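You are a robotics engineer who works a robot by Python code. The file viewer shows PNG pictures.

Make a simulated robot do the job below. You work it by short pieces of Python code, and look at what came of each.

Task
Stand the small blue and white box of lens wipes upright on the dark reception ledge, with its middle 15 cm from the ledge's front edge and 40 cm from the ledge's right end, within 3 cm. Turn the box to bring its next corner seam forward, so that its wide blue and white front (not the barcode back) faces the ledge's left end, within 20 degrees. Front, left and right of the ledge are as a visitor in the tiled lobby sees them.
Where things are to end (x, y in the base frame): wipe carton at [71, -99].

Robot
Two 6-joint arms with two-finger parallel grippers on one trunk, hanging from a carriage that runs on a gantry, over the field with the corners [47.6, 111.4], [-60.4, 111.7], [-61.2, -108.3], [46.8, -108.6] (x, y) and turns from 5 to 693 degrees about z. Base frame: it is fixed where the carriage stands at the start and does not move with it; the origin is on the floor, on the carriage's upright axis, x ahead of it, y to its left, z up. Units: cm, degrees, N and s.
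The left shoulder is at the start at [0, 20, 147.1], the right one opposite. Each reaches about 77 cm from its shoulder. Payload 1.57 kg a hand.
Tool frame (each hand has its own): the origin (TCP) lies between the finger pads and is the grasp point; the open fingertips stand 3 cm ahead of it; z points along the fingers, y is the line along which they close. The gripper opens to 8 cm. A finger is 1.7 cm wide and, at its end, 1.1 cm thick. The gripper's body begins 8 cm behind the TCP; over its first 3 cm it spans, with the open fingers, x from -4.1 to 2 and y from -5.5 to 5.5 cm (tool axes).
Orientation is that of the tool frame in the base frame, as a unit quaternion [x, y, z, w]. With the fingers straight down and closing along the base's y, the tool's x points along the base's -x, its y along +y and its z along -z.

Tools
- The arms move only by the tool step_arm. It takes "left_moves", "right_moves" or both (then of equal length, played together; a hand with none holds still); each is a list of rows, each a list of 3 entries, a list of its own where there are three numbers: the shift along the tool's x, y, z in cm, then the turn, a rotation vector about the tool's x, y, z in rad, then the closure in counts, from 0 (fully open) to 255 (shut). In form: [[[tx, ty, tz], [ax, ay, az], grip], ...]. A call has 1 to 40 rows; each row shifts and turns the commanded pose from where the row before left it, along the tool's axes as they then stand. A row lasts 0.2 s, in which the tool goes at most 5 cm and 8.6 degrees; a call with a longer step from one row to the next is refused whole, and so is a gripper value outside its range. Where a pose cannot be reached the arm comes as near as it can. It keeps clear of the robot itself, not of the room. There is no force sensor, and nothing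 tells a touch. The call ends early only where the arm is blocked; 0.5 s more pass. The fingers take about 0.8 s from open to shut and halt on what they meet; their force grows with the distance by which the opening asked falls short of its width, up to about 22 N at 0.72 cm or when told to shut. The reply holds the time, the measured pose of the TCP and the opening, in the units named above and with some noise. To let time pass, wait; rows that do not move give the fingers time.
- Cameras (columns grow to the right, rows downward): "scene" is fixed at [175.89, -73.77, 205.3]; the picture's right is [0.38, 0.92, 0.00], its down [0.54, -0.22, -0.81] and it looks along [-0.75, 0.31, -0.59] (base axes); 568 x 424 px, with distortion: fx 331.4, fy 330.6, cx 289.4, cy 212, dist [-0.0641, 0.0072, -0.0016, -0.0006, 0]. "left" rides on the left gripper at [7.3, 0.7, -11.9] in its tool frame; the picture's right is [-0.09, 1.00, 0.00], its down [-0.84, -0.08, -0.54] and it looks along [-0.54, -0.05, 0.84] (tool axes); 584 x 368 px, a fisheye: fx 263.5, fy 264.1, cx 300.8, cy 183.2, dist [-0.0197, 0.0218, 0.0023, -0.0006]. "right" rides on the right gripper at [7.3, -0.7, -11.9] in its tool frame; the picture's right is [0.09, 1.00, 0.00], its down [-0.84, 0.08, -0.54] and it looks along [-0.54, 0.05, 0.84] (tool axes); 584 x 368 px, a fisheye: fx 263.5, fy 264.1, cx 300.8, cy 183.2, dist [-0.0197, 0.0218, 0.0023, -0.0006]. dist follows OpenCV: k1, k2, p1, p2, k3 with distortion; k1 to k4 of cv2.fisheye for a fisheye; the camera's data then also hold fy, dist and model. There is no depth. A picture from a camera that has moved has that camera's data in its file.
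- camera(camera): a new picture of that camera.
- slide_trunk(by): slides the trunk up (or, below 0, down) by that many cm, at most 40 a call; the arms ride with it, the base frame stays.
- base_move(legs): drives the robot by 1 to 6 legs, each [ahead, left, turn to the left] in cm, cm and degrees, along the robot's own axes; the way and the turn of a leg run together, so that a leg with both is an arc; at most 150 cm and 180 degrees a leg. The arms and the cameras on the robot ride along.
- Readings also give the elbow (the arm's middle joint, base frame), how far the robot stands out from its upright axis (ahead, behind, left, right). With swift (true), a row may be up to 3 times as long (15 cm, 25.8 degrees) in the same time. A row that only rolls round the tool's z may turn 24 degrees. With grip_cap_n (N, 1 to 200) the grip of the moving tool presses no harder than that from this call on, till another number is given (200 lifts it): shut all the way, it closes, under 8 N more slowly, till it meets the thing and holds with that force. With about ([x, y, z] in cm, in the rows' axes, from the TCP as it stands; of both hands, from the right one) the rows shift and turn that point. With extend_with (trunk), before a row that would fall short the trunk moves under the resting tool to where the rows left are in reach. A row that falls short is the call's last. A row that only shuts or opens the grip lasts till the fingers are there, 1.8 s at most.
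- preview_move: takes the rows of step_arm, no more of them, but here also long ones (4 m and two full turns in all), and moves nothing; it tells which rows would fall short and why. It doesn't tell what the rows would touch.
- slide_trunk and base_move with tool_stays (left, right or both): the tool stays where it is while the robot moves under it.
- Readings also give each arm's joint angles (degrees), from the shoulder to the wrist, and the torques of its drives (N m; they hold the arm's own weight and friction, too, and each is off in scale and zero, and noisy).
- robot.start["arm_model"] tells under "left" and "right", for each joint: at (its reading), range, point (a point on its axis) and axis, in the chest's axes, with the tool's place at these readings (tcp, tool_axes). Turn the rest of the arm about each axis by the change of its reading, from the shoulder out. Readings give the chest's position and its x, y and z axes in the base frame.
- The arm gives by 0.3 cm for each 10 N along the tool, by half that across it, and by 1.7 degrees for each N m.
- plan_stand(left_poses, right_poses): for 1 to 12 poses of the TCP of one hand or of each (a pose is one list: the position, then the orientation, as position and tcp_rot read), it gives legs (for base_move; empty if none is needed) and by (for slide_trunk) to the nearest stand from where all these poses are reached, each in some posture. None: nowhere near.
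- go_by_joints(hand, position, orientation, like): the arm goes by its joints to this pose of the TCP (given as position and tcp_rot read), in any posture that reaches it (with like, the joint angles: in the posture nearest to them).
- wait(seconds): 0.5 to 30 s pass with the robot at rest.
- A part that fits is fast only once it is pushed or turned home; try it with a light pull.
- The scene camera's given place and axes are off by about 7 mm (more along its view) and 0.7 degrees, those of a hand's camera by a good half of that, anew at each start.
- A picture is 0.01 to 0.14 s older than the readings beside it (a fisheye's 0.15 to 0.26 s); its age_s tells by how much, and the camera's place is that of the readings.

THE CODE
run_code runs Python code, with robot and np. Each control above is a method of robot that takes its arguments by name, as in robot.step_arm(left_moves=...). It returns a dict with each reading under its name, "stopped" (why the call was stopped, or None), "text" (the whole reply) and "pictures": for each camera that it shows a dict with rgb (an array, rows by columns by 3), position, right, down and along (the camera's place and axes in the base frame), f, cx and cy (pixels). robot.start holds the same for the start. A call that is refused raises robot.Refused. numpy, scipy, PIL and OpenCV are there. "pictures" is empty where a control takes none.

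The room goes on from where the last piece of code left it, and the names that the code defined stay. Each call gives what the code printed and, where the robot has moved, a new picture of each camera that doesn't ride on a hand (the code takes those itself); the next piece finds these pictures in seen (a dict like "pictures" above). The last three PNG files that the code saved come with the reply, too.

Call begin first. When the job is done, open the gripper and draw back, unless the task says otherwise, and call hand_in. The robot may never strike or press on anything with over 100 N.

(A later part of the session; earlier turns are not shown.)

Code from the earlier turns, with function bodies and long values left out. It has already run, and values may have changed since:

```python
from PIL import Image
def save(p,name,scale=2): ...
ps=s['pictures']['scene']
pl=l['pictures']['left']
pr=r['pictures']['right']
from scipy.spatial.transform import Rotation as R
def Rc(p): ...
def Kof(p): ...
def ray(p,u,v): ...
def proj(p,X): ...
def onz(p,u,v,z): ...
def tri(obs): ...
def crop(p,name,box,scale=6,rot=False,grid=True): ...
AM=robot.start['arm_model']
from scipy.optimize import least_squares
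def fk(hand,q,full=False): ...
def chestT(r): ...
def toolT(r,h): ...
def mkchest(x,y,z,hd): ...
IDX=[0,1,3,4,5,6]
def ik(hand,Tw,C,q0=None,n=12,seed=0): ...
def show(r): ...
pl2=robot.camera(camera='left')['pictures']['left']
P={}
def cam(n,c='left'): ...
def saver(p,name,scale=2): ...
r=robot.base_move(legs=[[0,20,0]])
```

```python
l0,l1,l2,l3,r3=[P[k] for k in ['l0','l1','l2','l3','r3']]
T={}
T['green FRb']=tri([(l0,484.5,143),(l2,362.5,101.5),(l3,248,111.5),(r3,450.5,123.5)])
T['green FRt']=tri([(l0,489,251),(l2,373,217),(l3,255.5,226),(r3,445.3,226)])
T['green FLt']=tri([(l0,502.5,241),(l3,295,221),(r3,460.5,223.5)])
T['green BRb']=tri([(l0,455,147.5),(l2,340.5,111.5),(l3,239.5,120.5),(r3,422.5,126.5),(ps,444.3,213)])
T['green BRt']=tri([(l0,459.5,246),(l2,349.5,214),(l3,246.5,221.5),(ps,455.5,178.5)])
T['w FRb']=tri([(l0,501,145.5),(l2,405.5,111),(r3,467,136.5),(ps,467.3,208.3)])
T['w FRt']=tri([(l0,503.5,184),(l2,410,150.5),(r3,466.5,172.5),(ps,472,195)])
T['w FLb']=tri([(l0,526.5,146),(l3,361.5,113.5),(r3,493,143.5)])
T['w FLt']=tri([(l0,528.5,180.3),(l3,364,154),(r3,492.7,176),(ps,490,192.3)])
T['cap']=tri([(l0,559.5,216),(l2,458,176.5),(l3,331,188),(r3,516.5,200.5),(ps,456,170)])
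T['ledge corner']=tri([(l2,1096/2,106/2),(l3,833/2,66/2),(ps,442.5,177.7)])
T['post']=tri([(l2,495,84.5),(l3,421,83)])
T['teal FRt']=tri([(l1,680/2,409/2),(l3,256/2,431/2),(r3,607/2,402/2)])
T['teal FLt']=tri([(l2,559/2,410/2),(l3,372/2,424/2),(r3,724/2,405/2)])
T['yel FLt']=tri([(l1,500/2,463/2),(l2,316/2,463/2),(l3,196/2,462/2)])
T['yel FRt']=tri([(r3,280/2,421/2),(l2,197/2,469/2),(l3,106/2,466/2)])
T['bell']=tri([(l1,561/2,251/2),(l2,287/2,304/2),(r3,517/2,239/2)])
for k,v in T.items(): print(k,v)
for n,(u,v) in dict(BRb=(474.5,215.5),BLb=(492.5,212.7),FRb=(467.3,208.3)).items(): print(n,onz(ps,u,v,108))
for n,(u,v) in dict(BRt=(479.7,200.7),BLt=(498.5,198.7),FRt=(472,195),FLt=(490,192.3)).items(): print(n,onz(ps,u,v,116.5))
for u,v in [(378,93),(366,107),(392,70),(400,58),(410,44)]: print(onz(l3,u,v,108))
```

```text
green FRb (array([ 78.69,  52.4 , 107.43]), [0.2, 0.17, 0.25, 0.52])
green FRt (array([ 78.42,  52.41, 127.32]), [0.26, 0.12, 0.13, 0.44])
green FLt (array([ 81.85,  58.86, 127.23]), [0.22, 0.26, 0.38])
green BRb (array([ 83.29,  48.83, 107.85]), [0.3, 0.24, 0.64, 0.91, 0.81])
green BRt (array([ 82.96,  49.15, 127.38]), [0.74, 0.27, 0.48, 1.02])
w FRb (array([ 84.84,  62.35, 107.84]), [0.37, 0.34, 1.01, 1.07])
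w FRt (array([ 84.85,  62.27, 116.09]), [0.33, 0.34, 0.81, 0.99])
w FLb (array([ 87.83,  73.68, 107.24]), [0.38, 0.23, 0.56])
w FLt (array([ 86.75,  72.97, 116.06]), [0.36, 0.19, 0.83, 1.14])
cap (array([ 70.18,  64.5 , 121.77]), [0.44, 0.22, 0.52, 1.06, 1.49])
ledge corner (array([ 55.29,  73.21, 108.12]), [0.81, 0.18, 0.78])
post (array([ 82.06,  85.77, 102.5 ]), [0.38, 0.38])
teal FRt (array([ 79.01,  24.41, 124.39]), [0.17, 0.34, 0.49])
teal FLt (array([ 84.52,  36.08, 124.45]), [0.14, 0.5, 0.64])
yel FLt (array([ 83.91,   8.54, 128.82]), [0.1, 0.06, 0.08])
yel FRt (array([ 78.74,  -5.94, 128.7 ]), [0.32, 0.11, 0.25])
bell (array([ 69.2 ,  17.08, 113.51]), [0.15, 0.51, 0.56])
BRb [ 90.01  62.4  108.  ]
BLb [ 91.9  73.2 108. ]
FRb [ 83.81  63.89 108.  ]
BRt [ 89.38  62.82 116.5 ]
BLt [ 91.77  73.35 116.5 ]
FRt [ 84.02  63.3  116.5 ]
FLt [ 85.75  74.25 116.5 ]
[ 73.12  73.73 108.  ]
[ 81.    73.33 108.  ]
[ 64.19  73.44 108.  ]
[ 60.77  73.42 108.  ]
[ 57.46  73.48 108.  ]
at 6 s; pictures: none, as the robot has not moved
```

```python
def graspR(wang,theta,cam_wall=True):
    # wang: heading of the box's width direction (toward which the fingers lean)
    w=np.array([np.cos(np.radians(wang)),np.sin(np.radians(wang)),0]); t=np.radians(theta)
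    z=np.sin(t)*w-np.cos(t)*np.array([0,0,1.]); x=np.cos(t)*w+np.sin(t)*np.array([0,0,1.])
    if not cam_wall: x=-x
    return np.stack([x,np.cross(z,x),z],1)
def mkT(Rm,p):
    T=np.eye(4);T[:3,:3]=Rm;T[:3,3]=p;return T
def chest_for_shoulder(S,hd,z=155.4):
    c=np.array(S)-20*np.array([-np.sin(np.radians(hd)),np.cos(np.radians(hd))]); return mkchest(c[0],c[1],z,hd)
for th in (16,20,24):
  for cw in (True,False):
    for S in [(42,68),(48,60)]:
        Tg=mkT(graspR(78,th,cw),[88.3,67.5,114.5]); C=chest_for_shoulder(S,-45)
        for q in ik('left',Tg,C,n=10):
            _,pts=fk('left',q,True)
            print(th,cw,S,q.round(0),'elbow',(C@np.r_[pts[3],1])[:3].round(0),'wrist',(C@np.r_[pts[5],1])[:3].round(0))
```

```text
16 True (42, 68) [ 37.  40.   0.  63. 164. 101.  83.] elbow [ 64.  65. 134.] wrist [ 87.  61. 136.]
16 True (48, 60) [ 47.  26.   0.  88. 164. 109.  70.] elbow [ 64.  61. 130.] wrist [ 87.  61. 136.]
16 False (42, 68) [ 37.  40.   0.  63. 164. 101. -97.] elbow [ 64.  65. 134.] wrist [ 87.  61. 136.]
16 False (48, 60) [  47.   26.    0.   88.  164.  109. -110.] elbow [ 64.  61. 130.] wrist [ 87.  61. 136.]
20 True (42, 68) [ 35.  39.   0.  63. 160. 101.  84.] elbow [ 63.  64. 134.] wrist [ 87.  60. 136.]
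20 True (48, 60) [ 45.  25.   0.  88. 159. 108.  71.] elbow [ 64.  60. 129.] wrist [ 87.  60. 136.]
20 False (42, 68) [ 35.  39.   0.  63. 160. 101. -96.] elbow [ 63.  64. 134.] wrist [ 87.  60. 136.]
20 False (48, 60) [  45.   25.    0.   88.  159.  108. -109.] elbow [ 64.  60. 129.] wrist [ 87.  60. 136.]
24 True (42, 68) [ 33.  39.   0.  62. 156. 100.  86.] elbow [ 63.  63. 134.] wrist [ 86.  59. 135.]
24 True (48, 60) [ 43.  24.   0.  88. 155. 107.  72.] elbow [ 63.  59. 129.] wrist [ 86.  59. 135.]
24 False (42, 68) [ 33.  39.   0.  62. 156. 100. -94.] elbow [ 63.  63. 134.] wrist [ 86.  59. 135.]
24 False (48, 60) [  43.   24.    0.   88.  155.  107. -108.] elbow [ 63.  59. 129.] wrist [ 86.  59. 135.]
at 6 s; pictures: none, as the robot has not moved
```

```python
r=robot.base_move(legs=[[-27,-30,0]]); C=chestT(r); print(C[:3,3])
Tl=mkT(graspR(90,20,True),(C@[45,25,-33,1])[:3])
ql,e=ik('left',Tl,C,q0=[0,39,0,63,160,101,84]); print(ql,e)
# right camera looking +y
def camT(hand,pos,look,up):
    # tool pose such that the camera is at pos, looks along look, picture's down ~ -up
    cp=np.array([7.3,0.7 if hand=='left' else -0.7,-11.9])
    al=np.array([-0.54,0,0.84]);al/=np.linalg.norm(al); dn=np.array([-0.84,0,-0.54]);dn/=np.linalg.norm(dn); rt=np.cross(dn,al)
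    L=np.array(look,float);L/=np.linalg.norm(L); D=-np.array(up,float);D-=L*(D@L);D/=np.linalg.norm(D); Rt=np.cross(D,L)
    Rm=np.stack([Rt,D,L],1)@np.stack([rt,dn,al],0)
    return mkT(Rm,np.array(pos)-Rm@cp)
for cp,look in [([38,-12,-24],[0.2,1,0]),([35,-10,-26],[0.3,1,0.1]),([45,-10,-26],[0,1,0.1])]:
  for up in ([0,0,-1],[0,0,1]):
    Tr=camT('right',(C@np.r_[cp,1])[:3],look,up)
    print(cp,up,Tr[:3,3],[q.round(0) for q in ik('right',Tr,C)])
```

```text
[-30.35  11.9  155.36]
[ -3.53  42.76   0.    73.47 157.02 115.    83.49] 1.0465270533896351
[38, -12, -24] [0, 0, -1] [  9.68  13.64 131.07] [array([  -5.,   27.,    0.,  105., -125.,  101.,  134.])]
[38, -12, -24] [0, 0, 1] [ 11.05  13.37 131.65] [array([  -4.,   26.,    0.,   47.,  -54.,   87., -113.])]
[35, -10, -26] [0, 0, -1] [  7.96  15.36 130.4 ] [array([  -8.,   19.,    0.,  112., -126.,   92.,  137.])]
[35, -10, -26] [0, 0, 1] [  9.28  14.91 130.98] [array([ -10.,   22.,    0.,   48.,  -45.,   84., -123.])]
[45, -10, -26] [0, 0, -1] [ 13.93  15.72 130.46] [array([  -5.,   39.,    0.,   75., -117.,   97.,  114.])]
[45, -10, -26] [0, 0, 1] [ 15.33  15.66 131.04] []
at 9 s; pictures: scene
```

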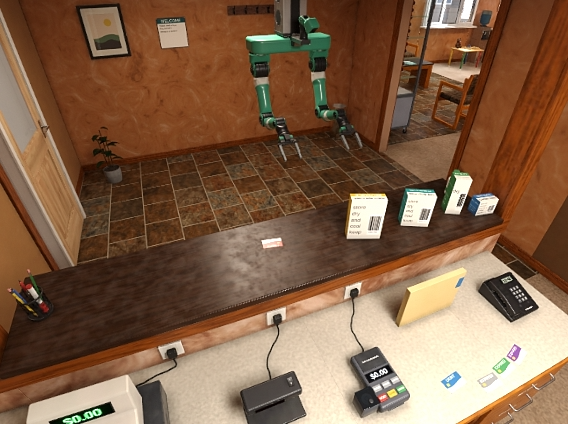

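```python
def gj(hand,T,like=None):
    kw=dict(hand=hand,position=[float(v) for v in T[:3,3]],orientation=[float(v) for v in R.from_matrix(T[:3,:3]).as_quat()])
    if like is not None: kw['like']=[float(v) for v in like]
    return robot.go_by_joints(**kw)
Tl=mkT(graspR(90,20,True),(C@[46,27,-41,1])[:3])
ql,e=ik('left',Tl,C,q0=[0,39,0,63,160,101,84]); print(ql,e)
r=gj('left',Tl,ql); show(r)
Tr=camT('right',(C@np.r_[42,-12,-30,1])[:3],[0.1,1,-0.25],[0,0,1])
s=ik('right',Tr,C); print(s)
Tr2=camT('right',(C@np.r_[42,-12,-30,1])[:3],[0.1,1,0.25],[0,0,-1])
s2=ik('right',Tr2,C); print(s2)
```

```text
[ -0.82  40.75   0.    59.57 159.68 100.01  87.33] 1.801616845456592e-13
stopped None
time_s 12.9
left_position [15.63, 38.79, 114.29]
left_tcp_rot [0.698, 0.695, 0.122, -0.122]
left_finger_gap 7.99
left_joint angles [-0.8, 40.6, 0.0, 59.5, 159.8, 99.8, 87.3]
left_joint torques [-0.01, 13.32, 0.1, 3.58, -0.35, -0.03, -0.06]
left_elbow [-8.07, 31.37, 134.56]
right_position [21.4, -8.18, 120.56]
right_joint angles [0.0, 12.9, 0.0, 99.8, 0.0, -55.2, 0.0]
robot x, y, heading [-30.69, 11.86, -0.0]
chest position [-30.37, 11.86, 155.36]
trunk travel left (down, up) [-63.4, 0.2]
stands out [54.9, 9.4, 31.5, 26.3]
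[]
[array([  -0.54,   28.57,    0.  ,   82.49, -109.67,   91.22,  111.85])]
at 13 s; pictures: scene
```

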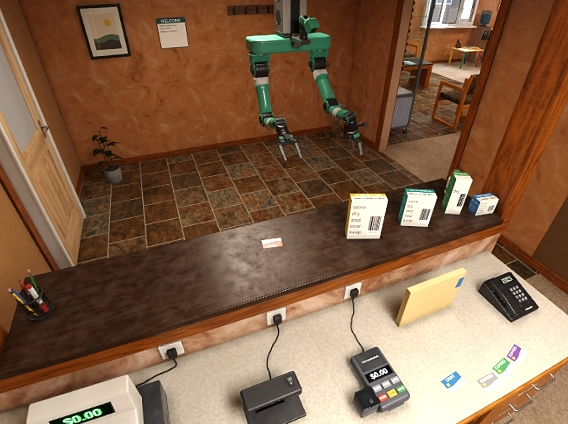

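```python
r=gj('right',Tr2,s2[0]); robot.wait(seconds=0.5); cam('g1','right'); Tg1=toolT(r,'left'); show(r)
# roll left hand by 90 deg to show its side
r=robot.step_arm(left_moves=[[[0,0,0],[0,0,np.radians(-15)],0]]*6); robot.wait(seconds=0.5); cam('g2','right'); Tg2=toolT(r,'left'); show(r)
from PIL import ImageDraw
def overlay(p,name,lines,box=None,scale=3,rot=False):
    im=Image.fromarray(p['rgb'].astype(np.uint8))
    if box is None: box=(0,0,im.width,im.height)
    im=im.crop(box); im=im.resize((im.width*scale,im.height*scale),Image.BICUBIC); d=ImageDraw.Draw(im)
    for ln in lines:
        a,b,c=ln
        uv=(proj(p,np.linspace(a,b,12))-np.array(box[:2])+.5)*scale
        d.line([tuple(x) for x in uv],fill=c,width=1)
    if rot: im=im.rotate(180)
    im.save(name)
def tw(T,v): return (T@np.r_[v,1])[:3]
g=[(tw(Tg2,[x,0,5]),tw(Tg2,[x,0,-30]),(0,255,255) if x else (255,0,0)) for x in (-5,0,5,10)]+[(tw(Tg2,[-5,0,z]),tw(Tg2,[10,0,z]),(0,255,255) if z else (255,0,0)) for z in range(-30,6,5)]
overlay(P['g2'],'b.png',g,(140,0,460,300),4,True)
g=[(tw(Tg1,[0,x,5]),tw(Tg1,[0,x,-30]),(0,255,255) if x else (255,0,0)) for x in (-5,0,5)]+[(tw(Tg1,[0,-5,z]),tw(Tg1,[0,5,z]),(0,255,255) if z else (255,0,0)) for z in range(-30,6,5)]
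overlay(P['g1'],'a.png',g,(140,0,460,300),4,True)
```

```text
stopped None
time_s 16.5
left_position [15.66, 38.79, 114.3]
left_tcp_rot [0.698, 0.695, 0.122, -0.122]
left_finger_gap 7.99
left_joint angles [-0.8, 40.6, 0.0, 59.4, 159.8, 99.7, 87.2]
left_joint torques [-0.03, 12.85, 0.2, 3.85, -0.39, -0.01, -0.03]
left_elbow [-8.35, 31.31, 134.81]
right_position [12.2, 13.42, 128.4]
right_joint angles [-0.4, 28.3, 0.0, 82.7, -109.8, 91.3, 112.0]
robot x, y, heading [-30.69, 11.86, -0.0]
chest position [-30.37, 11.86, 155.36]
trunk travel left (down, up) [-63.4, 0.2]
stands out [51.5, 9.4, 31.5, 26.3]
stopped None
time_s 18.6
left_position [15.65, 38.73, 114.36]
left_tcp_rot [0.042, 0.984, 0.174, -0.006]
left_finger_gap 7.99
left_joint angles [-0.9, 40.6, 0.0, 59.8, 159.6, 100.0, 172.5]
left_joint torques [-0.17, 12.22, 0.19, 4.05, -0.42, 0.0, -0.01]
left_elbow [-8.35, 31.31, 134.81]
right_position [12.2, 13.43, 128.43]
right_joint angles [-0.5, 28.3, 0.0, 82.7, -109.8, 91.3, 111.9]
robot x, y, heading [-30.7, 11.86, -0.0]
chest position [-30.38, 11.86, 155.36]
trunk travel left (down, up) [-63.4, 0.2]
stands out [50.2, 9.4, 32.9, 26.3]
at 19 s; pictures: scene, b.png, a.png
```

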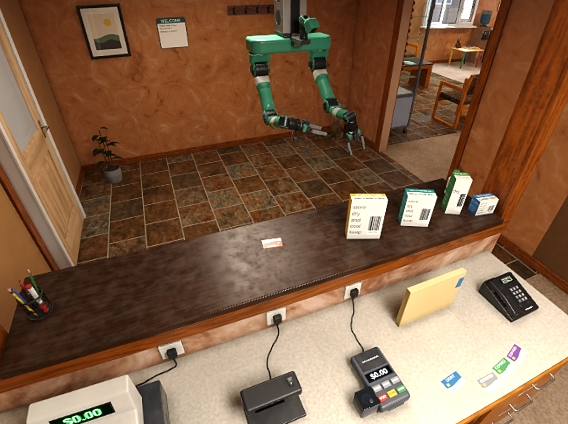

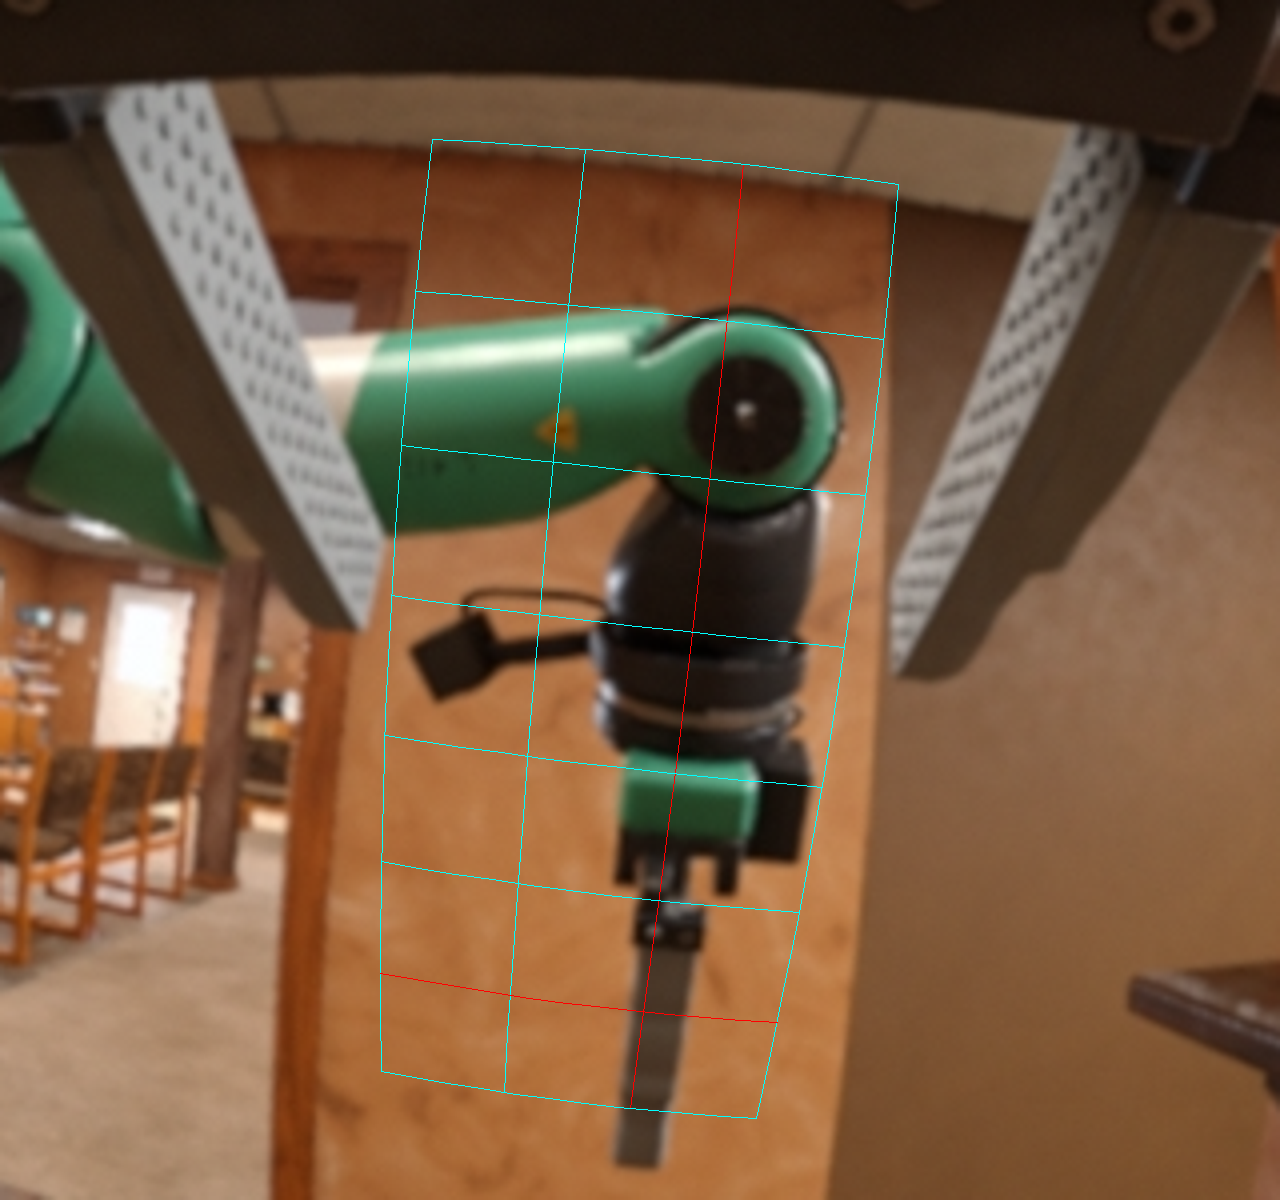

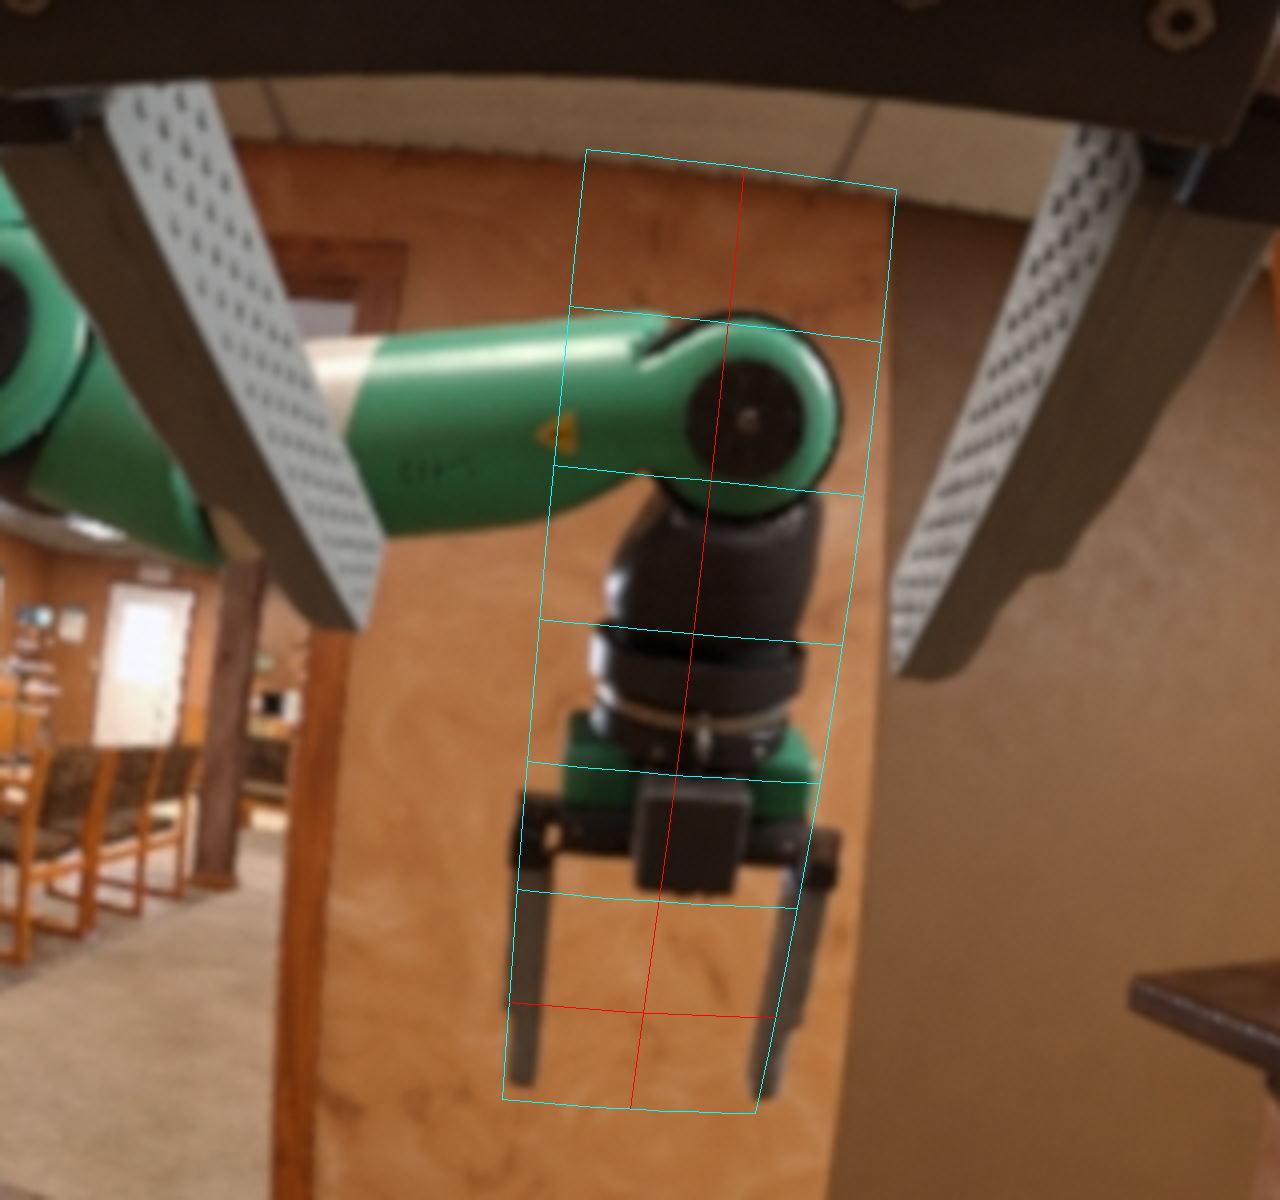

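```python
def state(): return robot.wait(seconds=0.5)
def rows_for(T0,Ts,grip,dl=2.0,da=4.0):
    rows=[];cur=T0.copy()
    for T1 in Ts:
        rv=R.from_matrix(cur[:3,:3].T@T1[:3,:3]).as_rotvec(); dp=T1[:3,3]-cur[:3,3]
        n=max(1,int(np.ceil(max(np.linalg.norm(dp)/dl,np.degrees(np.linalg.norm(rv))/da))))
        for i in range(n):
            rows.append([[float(v) for v in cur[:3,:3].T@dp/n],[float(v) for v in rv/n],int(grip)])
            cur=mkT(cur[:3,:3]@R.from_rotvec(rv/n).as_matrix(),cur[:3,3]+dp/n)
    return rows
def tilt(Rm,wang,deg):
    # pitch the fingers forward (toward +n) about the width axis
    w=np.array([np.cos(np.radians(wang)),np.sin(np.radians(wang)),0])
    return R.from_rotvec(-w*np.radians(deg)).as_matrix()@Rm
r=state(); C=chestT(r)
qr=[0,0,0,100,0,-55,0]
r=gj('right',C@fk('right',qr),qr); print(r['stopped'],r['right_joint angles'],r['right_position'])
# planned geometry
Cg=chest_for_shoulder((38.5,64),-90); print(Cg[:3,3])
for z,tl in [(113.5,0),(118,0),(122,0),(125,0),(128,8),(131,12),(136,20)]:
    q,e=ik('left',mkT(tilt(graspR(78,22),78,tl),[88.3,67.5,z]),Cg,q0=[80,39,0,63,160,101,84]); print(z,tl,q.round(0),round(e,2))
```

```text
None [0.4, -0.1, 0.0, 99.7, 0.5, -54.5, -0.7] [12.63, -8.18, 109.94]
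[ 18.5  64.  155.4]
113.5 0 [ 84.  48.   0.  42. 158.  88.  84.] 0.0
118 0 [ 84.  48.   0.  54. 158.  98.  80.] 0.0
122 0 [ 84.  49.   0.  61. 157. 106.  77.] 0.0
125 0 [ 84.  51.   0.  64. 157. 111.  74.] 0.0
128 8 [ 85.  47.   0.  79. 157. 114.  73.] 0.0
131 12 [ 85.  48.   0.  85. 157. 115.  72.] 0.76
136 20 [ 85.  47.   0.  95. 156. 115.  72.] 1.97
at 24 s; pictures: scene
```

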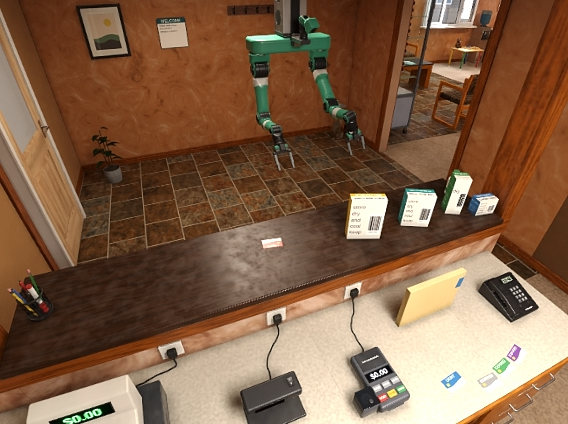

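```python
Ch=chest_for_shoulder((35.5,61.5),-90)
qh,e=ik('left',mkT(tilt(graspR(78,22),78,12),[88.3,65,135]),Ch,q0=[80,39,0,63,160,101,84]); print(qh,e)
r=robot.base_move(legs=[[0,0,-90]]); print(r['stopped'],r['robot x, y, heading'])
C=chestT(r)
r=gj('left',C@fk('left',qh),qh); show(r)
def goto(r,x,y,**kw):
    C=chestT(r); d=C[:3,:3].T@np.array([x-C[0,3],y-C[1,3],0])
    return robot.base_move(legs=[[float(d[0]),float(d[1]),0]],**kw)
r=goto(r,-15,58); show(r); r=state(); cam('h1'); save(P['h1'],'a.png')
```

```text
[ 85.24  57.82   0.    73.94 157.21 115.    72.31] 0.28003138731889177
None [-30.18, 12.02, -89.9]
stopped None
time_s 31.3
left_position [42.64, 15.87, 134.87]
left_tcp_rot [0.743, 0.633, 0.213, -0.043]
left_finger_gap 7.99
left_joint angles [85.0, 57.8, 0.0, 73.6, 157.1, 114.9, 72.5]
left_joint torques [-0.41, 14.98, 0.25, 3.26, -0.3, -0.38, -0.01]
left_elbow [16.88, 10.04, 142.35]
right_position [-50.03, -31.2, 109.86]
right_joint angles [0.4, -0.2, 0.0, 99.7, 0.4, -54.4, -0.7]
robot x, y, heading [-30.18, 12.02, -89.9]
chest position [-30.37, 11.86, 155.36]
trunk travel left (down, up) [-63.4, 0.2]
stands out [45.7, 9.4, 78.9, 26.3]
stopped None
time_s 34.2
left_position [58.52, 60.52, 134.94]
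left_tcp_rot [0.746, 0.629, 0.214, -0.041]
left_finger_gap 7.99
left_joint angles [85.0, 57.8, 0.0, 73.7, 157.2, 114.9, 72.5]
left_joint torques [-0.05, 14.11, 0.19, 3.63, -0.35, -0.32, -0.05]
left_elbow [32.62, 54.85, 142.21]
right_position [-34.58, 14.32, 109.93]
right_joint angles [0.4, -0.2, 0.0, 99.7, 0.4, -54.3, -0.7]
robot x, y, heading [-14.72, 57.29, -89.8]
chest position [-14.44, 57.41, 155.43]
trunk travel left (down, up) [-63.4, 0.2]
stands out [45.7, 9.4, 78.8, 26.3]
at 35 s; pictures: scene, a.png
```

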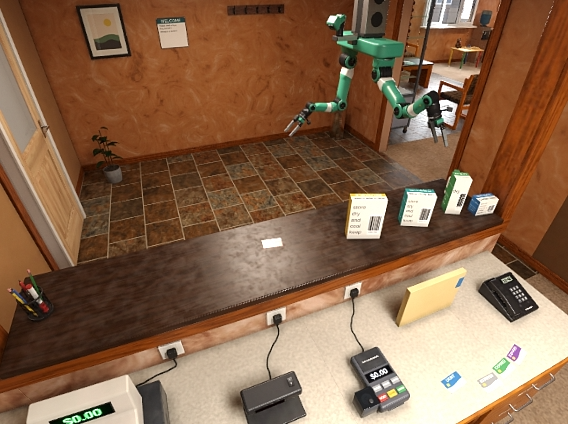

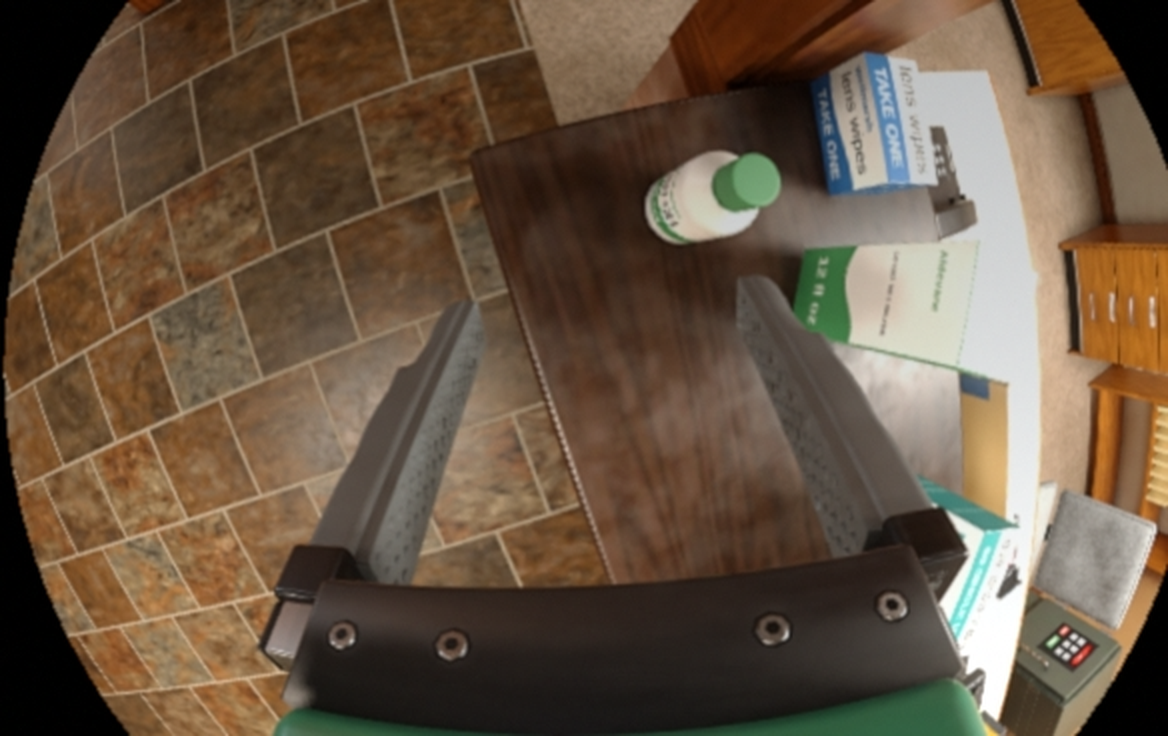

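```python
r=goto(r,2,59); r=state(); cam('h2'); print(r['left_position'],r['stopped'])
r=goto(r,15,60); print(r['stopped']); r=state(); cam('h3'); show(r)
save(P['h2'],'a.png'); save(P['h3'],'b.png')
```

```text
[74.73, 62.43, 134.88] None
None
stopped None
time_s 38.8
left_position [87.5, 63.85, 134.8]
left_tcp_rot [0.743, 0.633, 0.212, -0.041]
left_finger_gap 7.99
left_joint angles [85.0, 57.8, 0.0, 73.7, 157.2, 114.9, 72.5]
left_joint torques [0.07, 14.52, 0.19, 3.51, -0.3, -0.3, -0.04]
left_elbow [61.73, 57.96, 142.03]
right_position [-5.29, 16.99, 109.89]
right_joint angles [0.4, -0.2, 0.0, 99.7, 0.4, -54.4, -0.7]
robot x, y, heading [14.57, 60.0, -89.3]
chest position [14.52, 60.1, 155.34]
trunk travel left (down, up) [-63.4, 0.2]
stands out [45.7, 9.4, 78.8, 26.3]
at 39 s; pictures: scene, a.png, b.png
```

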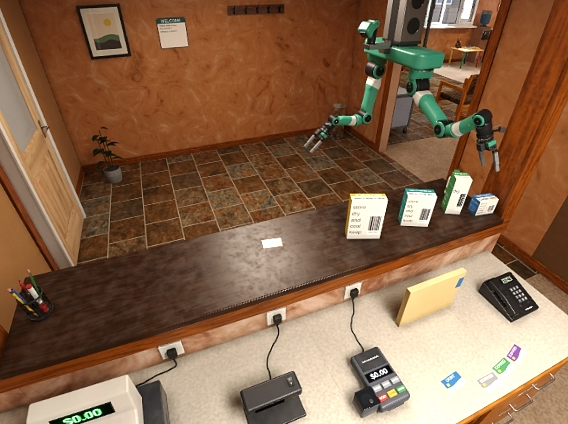

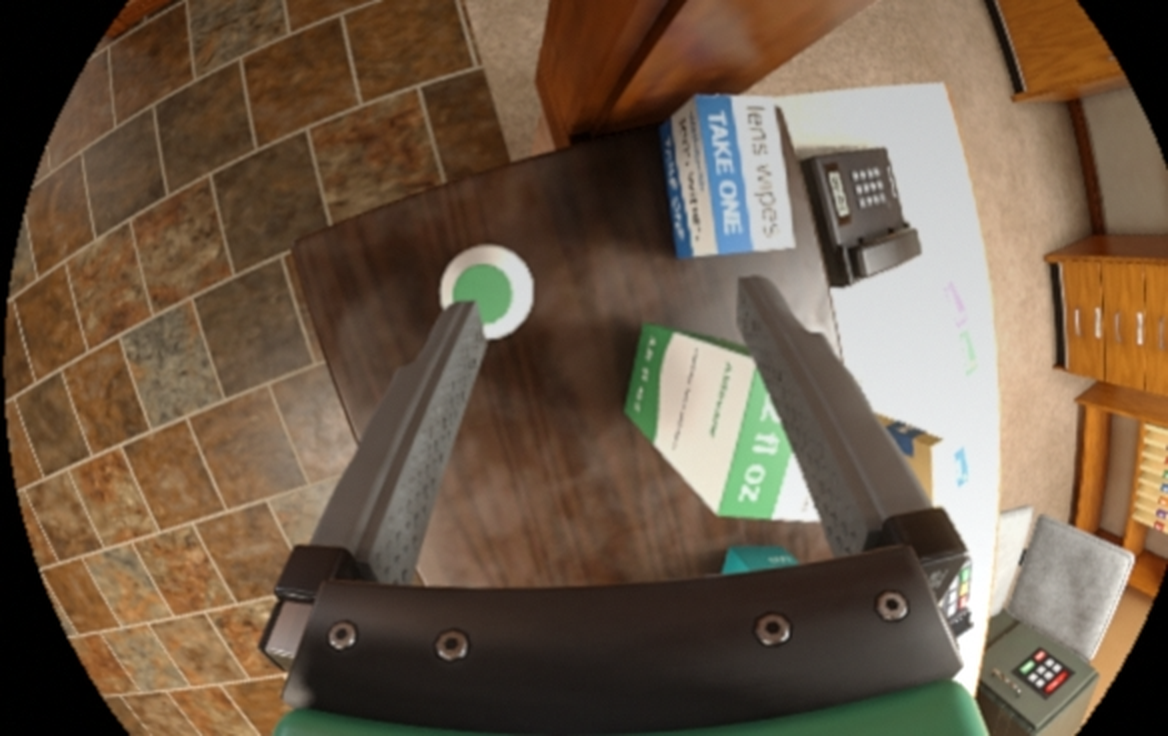

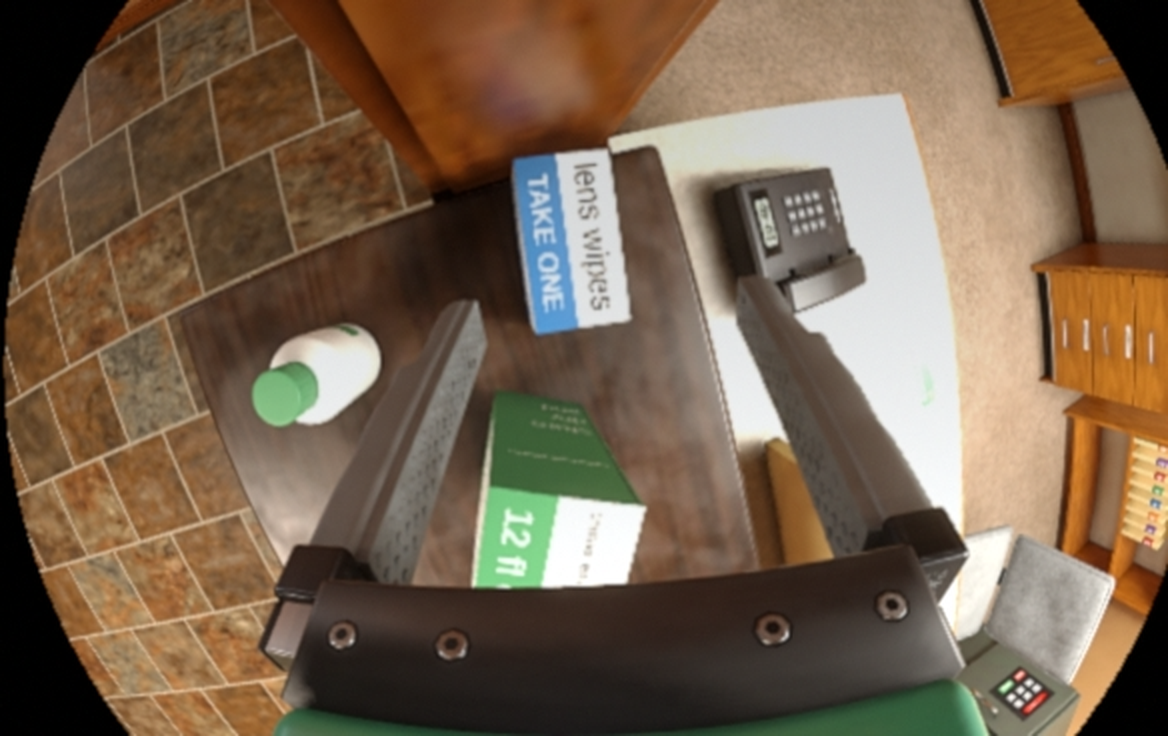

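```python
crop(P['h1'],'a.png',(380,10,500,130),8)
crop(P['h2'],'b.png',(270,20,410,180),7)
crop(P['h3'],'c.png',(200,50,350,270),5)
```

```text
at 39 s; pictures: a.png, b.png, c.png
```

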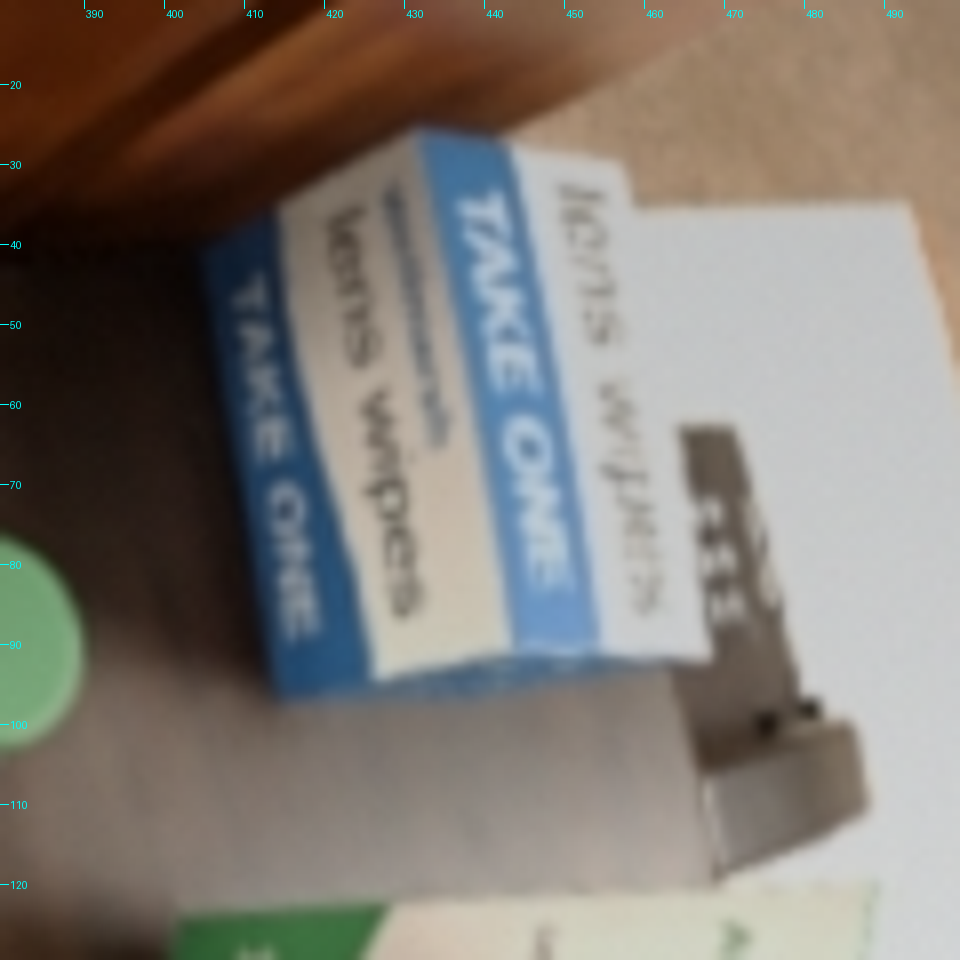

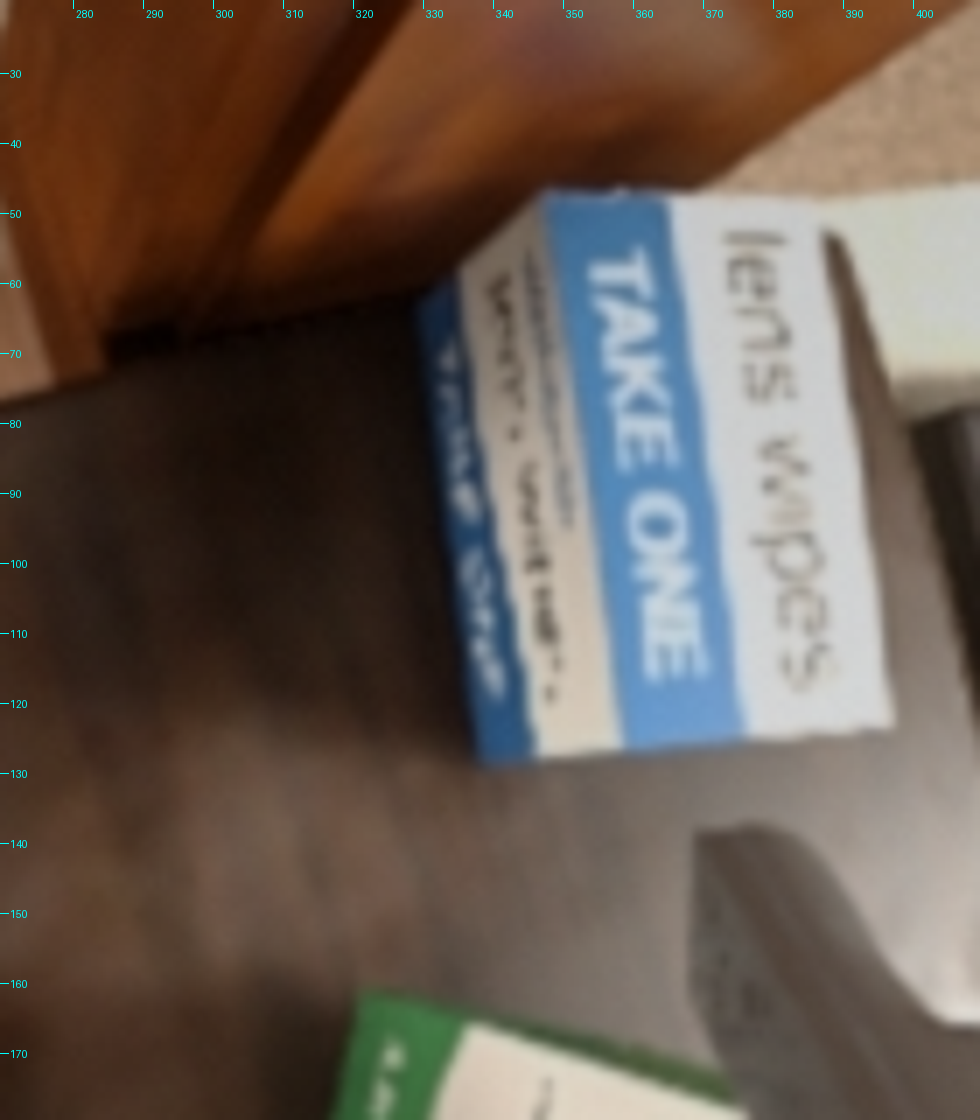

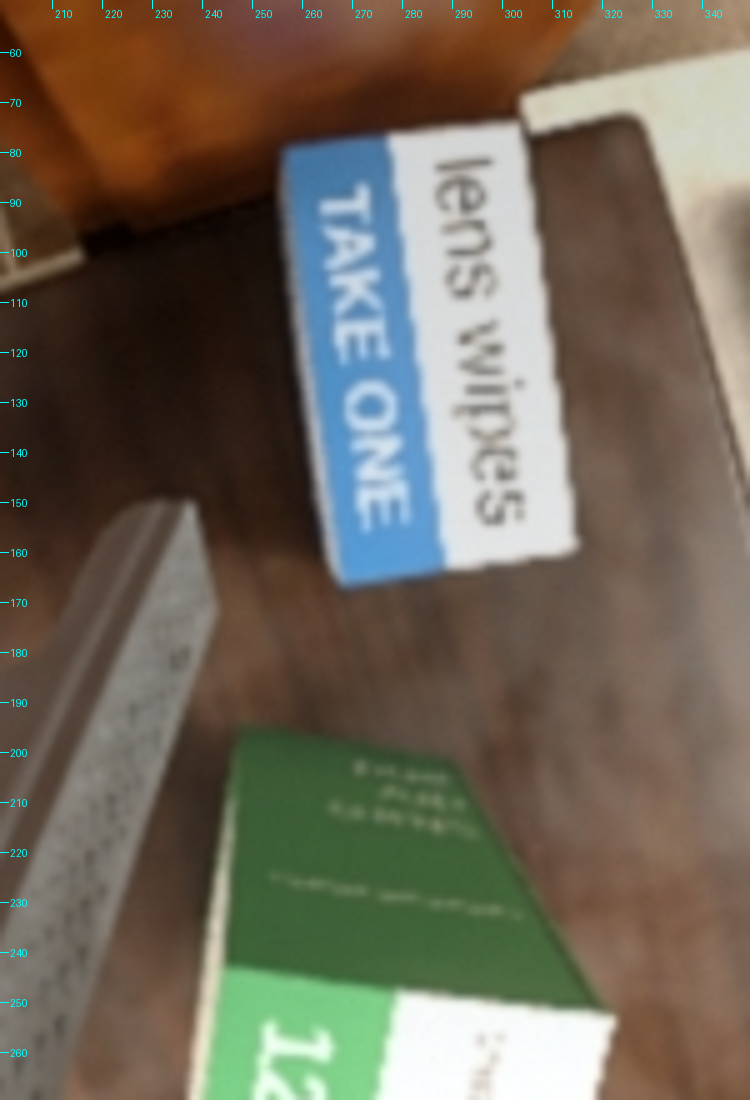

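```python
h1,h2,h3=P['h1'],P['h2'],P['h3']
def corner(b,name):
    cx,cy,z0,ang,W,D,H=b; w=np.array([np.cos(np.radians(ang)),np.sin(np.radians(ang)),0]); n=np.array([w[1],-w[0],0])
    return np.array([cx,cy,z0])+n*D/2*(1 if name[0]=='B' else -1)+w*W/2*(1 if name[1]=='L' else -1)+np.array([0,0,H if name[2]=='t' else 0])
obs=[(h1,'FLt',431.7,25.3),(h1,'FRt',443.5,90.8),(h1,'BLt',457.3,29.7),(h1,'BRt',468.3,92.3),(h1,'FLb',404,40),(h1,'FRb',414,97),
(h2,'FLt',347.3,46.5),(h2,'FRt',358.7,126.5),(h2,'BLt',386.3,48),(h2,'BRt',397.3,123.5),(h2,'FLb',328.8,62.5),(h2,'FRb',338,129.3),
(h3,'FLt',256.3,78.7),(h3,'FRt',268,167.2),(h3,'BLt',304,73.5),(h3,'BRt',315.3,159.5),
(l0,'FRb',501,145.5),(l2,'FRb',405.5,111),(l0,'FRt',503.5,184),(l2,'FRt',410,150.5),(l0,'FLb',526.5,146),(l3,'FLb',361.5,113.5),(l0,'FLt',528.5,180.3),(l3,'FLt',364,154)]
def res(b,obs): return np.concatenate([proj(p,corner(b,n))[0]-[u,v] for p,n,u,v in obs])
o=least_squares(res,[88,67,108,78,11,6,8],args=(obs,)); print(o.x,np.std(o.fun))
o2=least_squares(res,[88,67,108,78,11,6,8],args=(obs[:16],)); print(o2.x,np.std(o2.fun))
# with camera-mount error (rotation + shift) as unknowns
def adj(p,c):
    q=dict(p); M=R.from_rotvec(np.radians(c[:3])).as_matrix()@Rc(p)
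    q['position']=np.array(p['position'])+Rc(p).T@c[3:6]; q['right'],q['down'],q['along']=M; return q
def res2(x): return np.r_[res(x[:7],[(adj(p,x[7:]),n,u,v) for p,n,u,v in obs]),x[7:10]/0.4*0.6,x[10:]/0.3*0.6]
o3=least_squares(res2,np.r_[o.x,np.zeros(6)]); print(o3.x,np.std(o3.fun))
cal=o3.x[7:]
a1,a2,a3=[adj(p,cal) for p in (h1,h2,h3)]
z0=o3.x[2]
for n in ['FLt','FRt','BLt','BRt']: print(n,corner(o3.x[:7],n))
print('green top',onz(a3,244.5,242.7,z0+19.8),onz(a3,322.5,252.5,z0+19.8),'bot',onz(a3,247,194.7,z0),onz(a3,290,201.5,z0))
print('post base',onz(a3,226,96,z0),onz(a3,255,88,z0),onz(a2,297,67.5,z0),onz(a2,329,61,z0))
print('ledge end',onz(a3,85,157,z0),onz(a3,327,73,z0),onz(a2,146,122,z0),onz(a1,235.5,76,z0))
print(h3['position'])
```

```text
[ 90.21  67.96 107.44  80.54  11.05   6.09   8.51] 0.6814983280012333
[ 90.24  67.95 107.3   80.69  11.13   6.05   8.62] 0.4546227087240436
[ 90.08  67.88 107.52  80.44  11.     6.04   8.43  -0.17  -0.17  -0.24
  -0.23   0.09   0.26] 0.5558815782455754
FLt [ 88.01  73.81 115.95]
FRt [ 86.19  62.96 115.95]
BLt [ 93.97  72.81 115.95]
BRt [ 92.15  61.96 115.95]
green top [ 82.13  58.75 127.32] [ 88.23  55.48 127.32] bot [ 81.96  58.87 107.52] [ 88.09  55.62 107.52]
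post base [ 83.47  74.5  107.52] [ 88.1   74.33 107.52] [ 82.61  74.3  107.52] [ 88.08  74.18 107.52]
ledge end [ 56.12  74.22 107.52] [ 99.88  73.75 107.52] [ 57.03  73.77 107.52] [ 56.84  73.93 107.52]
[ 85.82  66.57 148.49]
at 39 s; pictures: none, as the robot has not moved
```

```python
BOX=o3.x[:7].copy(); Z0=107.5
def sdbox(p,c,ang,half):
    q=(np.atleast_2d(p)-np.array(c))@R.from_euler('z',ang,degrees=True).as_matrix(); d=np.abs(q)-np.array(half)
    return np.linalg.norm(np.maximum(d,0),axis=1)+np.minimum(d.max(1),0)
OBS={'post':([90,82,150],0,[10,8,60]),'green':([83.4,53.9,117.4],-28.3,[3.6,3.8,10]),'gel':([70.5,64.7,114.8],0,[2.9,2.9,7.3]),
     'teal':([84,29.2,116],-25,[3,6.6,8.6]),'yellow':([83.7,0.5,118.2],-20,[2.7,7.8,10.7]),'ledge':([78,-32.5,105.5],0,[22,106.5,2]),'wipes':([BOX[0],BOX[1],111.7],BOX[3]-90,[3.03,5.5,4.25])}
def spheres(q,C,gap=8):
    T,pts=fk('left',q,True); T=C@T; pts=pts@C[:3,:3].T+C[:3,3]; S=[]
    for a,b,rad,n in [(pts[1],pts[3],5,'upper'),(pts[3],pts[4],5,'elbow'),(pts[4],pts[5],3.8,'fore')]:
        for t in np.linspace(0,1,8): S.append((a+(b-a)*t,rad,n))
    for z in np.arange(-22.5,-11.9,1.5): S.append((tw(T,[0,0,z]),3.6,'wrist'))
    for y in (-3.3,0,3.3):
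        for z in (-10,-8): S.append((tw(T,[0,y,z]),2.3,'body'))
    for z in (-10,-8.5): S.append((tw(T,[-2.8,0,z]),1.9,'motor'))
    S.append((tw(T,[7.9,.7,-12.8]),2.0,'cam'))
    for s in (-1,1):
        for z in np.arange(-7,2.6,1.0):
            for x in (-.35,.35): S.append((tw(T,[x,s*(gap/2+.6),z]),.6 if z>-4.5 else 1.2,'finger'))
    return S
def clear(q,C,skip=()):
    S=spheres(q,C); p=np.array([s[0] for s in S]); rad=np.array([s[1] for s in S]); out={}
    for k,v in OBS.items():
        if k in skip: continue
        d=sdbox(p,*v)-rad; i=d.argmin()
        if d[i]<6: out[k]=(round(float(d[i]),1),S[i][2])
    return out
def check(r,Ts,skip=(),n=3):
    C=chestT(r); q=np.array(r['left_joint angles']); cur=toolT(r,'left')
    for T1 in Ts:
        rv=R.from_matrix(cur[:3,:3].T@T1[:3,:3]).as_rotvec()
        for t in np.linspace(0,1,n+1)[1:]:
            Tt=mkT(cur[:3,:3]@R.from_rotvec(rv*t).as_matrix(),cur[:3,3]+(T1[:3,3]-cur[:3,3])*t)
            q,e=ik('left',Tt,C,q0=q); print(Tt[:3,3],q.round(0),round(e,2),clear(q,C,skip))
        cur=T1
r=goto(r,20.3,62.3); r=state(); show(r)
Rg=graspR(80.5,22)
G=np.array([90.0,67.4,113.3])
path=[mkT(tilt(Rg,80.5,8),[91.5,66.8,129]),mkT(Rg,[90,67.2,122])]
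check(r,path+[mkT(Rg,G)])
```

```text
stopped None
time_s 40.5
left_position [93.3, 65.96, 134.82]
left_tcp_rot [0.743, 0.633, 0.212, -0.041]
left_finger_gap 7.99
left_joint angles [85.0, 57.8, 0.0, 73.7, 157.2, 114.9, 72.5]
left_joint torques [0.01, 14.48, 0.23, 3.44, -0.28, -0.28, -0.07]
left_elbow [67.33, 60.4, 142.12]
right_position [0.36, 19.12, 109.96]
right_joint angles [0.4, -0.2, 0.0, 99.7, 0.4, -54.4, -0.7]
robot x, y, heading [20.34, 62.32, -89.7]
chest position [20.22, 62.27, 155.55]
trunk travel left (down, up) [-63.4, 0.2]
stands out [45.7, 9.4, 78.8, 26.3]
[ 92.7   66.24 132.88] [ 85.  56.   0.  73. 157. 114.  74.] 0.0 {'post': (2.9, 'cam')}
[ 92.1   66.52 130.94] [ 85.  54.   0.  73. 157. 113.  74.] 0.0 {'post': (2.7, 'cam')}
[ 91.5  66.8 129. ] [ 85.  52.   0.  72. 157. 112.  75.] 0.0 {'post': (2.5, 'cam')}
[ 91.    66.93 126.67] [ 85.  51.   0.  69. 157. 110.  76.] 0.0 {'post': (2.5, 'cam')}
[ 90.5   67.07 124.33] [ 85.  50.   0.  64. 157. 108.  77.] 0.0 {'post': (2.4, 'cam'), 'green': (4.8, 'motor'), 'wipes': (5.7, 'finger')}
[ 90.   67.2 122. ] [ 85.  50.   0.  59. 157. 105.  78.] 0.0 {'post': (2.4, 'cam'), 'green': (3.8, 'motor'), 'wipes': (3.7, 'finger')}
[ 90.    67.27 119.1 ] [ 86.  48.   0.  54. 158. 100.  80.] 0.0 {'post': (2.4, 'cam'), 'green': (3.2, 'motor'), 'wipes': (1.3, 'finger')}
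[ 90.    67.33 116.2 ] [ 86.  48.   0.  48. 158.  94.  83.] 0.0 {'post': (2.3, 'cam'), 'green': (2.8, 'wrist'), 'wipes': (1.0, 'finger')}
[ 90.   67.4 113.3] [ 86.  49.   0.  38. 158.  86.  86.] 0.0 {'post': (2.2, 'cam'), 'green': (1.9, 'wrist'), 'ledge': (3.2, 'finger'), 'wipes': (1.0, 'finger')}
at 41 s; pictures: scene
```

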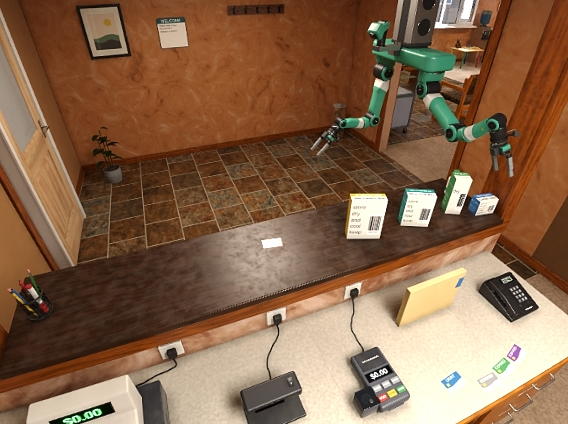

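```python
def boxlines(b,col=(255,0,0)):
    E=[('FL','FR'),('FR','BR'),('BR','BL'),('BL','FL')]; L=[]
    for a,c in E:
        L+= [(corner(b,a+'t'),corner(b,c+'t'),col),(corner(b,a+'b'),corner(b,c+'b'),col),(corner(b,a+'t'),corner(b,a+'b'),col)]
    return L
rows=rows_for(toolT(r,'left'),path,0,dl=1.2,da=2)
pv=robot.preview_move(left_moves=rows); print(pv['text'])
r=robot.step_arm(left_moves=rows); print(r['stopped']); r=state(); show(r); cam('h4')
print(R.from_matrix(toolT(r,'left')[:3,:3]@Rg.T).as_rotvec(degrees=True))
overlay(adj(P['h4'],cal),'a.png',boxlines(BOX),(150,40,450,300),4)
save(P['h4'],'b.png')
```

```text
every row is in reach
None
stopped None
time_s 44.6
left_position [89.94, 67.47, 121.99]
left_tcp_rot [0.749, 0.633, 0.147, -0.124]
left_finger_gap 7.99
left_joint angles [85.8, 49.3, 0.0, 60.0, 157.0, 105.7, 77.2]
left_joint torques [0.05, 13.91, 0.23, 3.88, -0.42, -0.07, -0.04]
left_elbow [65.41, 60.71, 138.46]
right_position [0.37, 19.13, 109.96]
right_joint angles [0.4, -0.2, 0.0, 99.7, 0.4, -54.4, -0.7]
robot x, y, heading [20.35, 62.32, -89.7]
chest position [20.23, 62.27, 155.55]
trunk travel left (down, up) [-63.4, 0.2]
stands out [45.7, 9.4, 75.3, 26.3]
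[ 0.18 -0.05 -0.1 ]
at 45 s; pictures: scene, a.png, b.png
```

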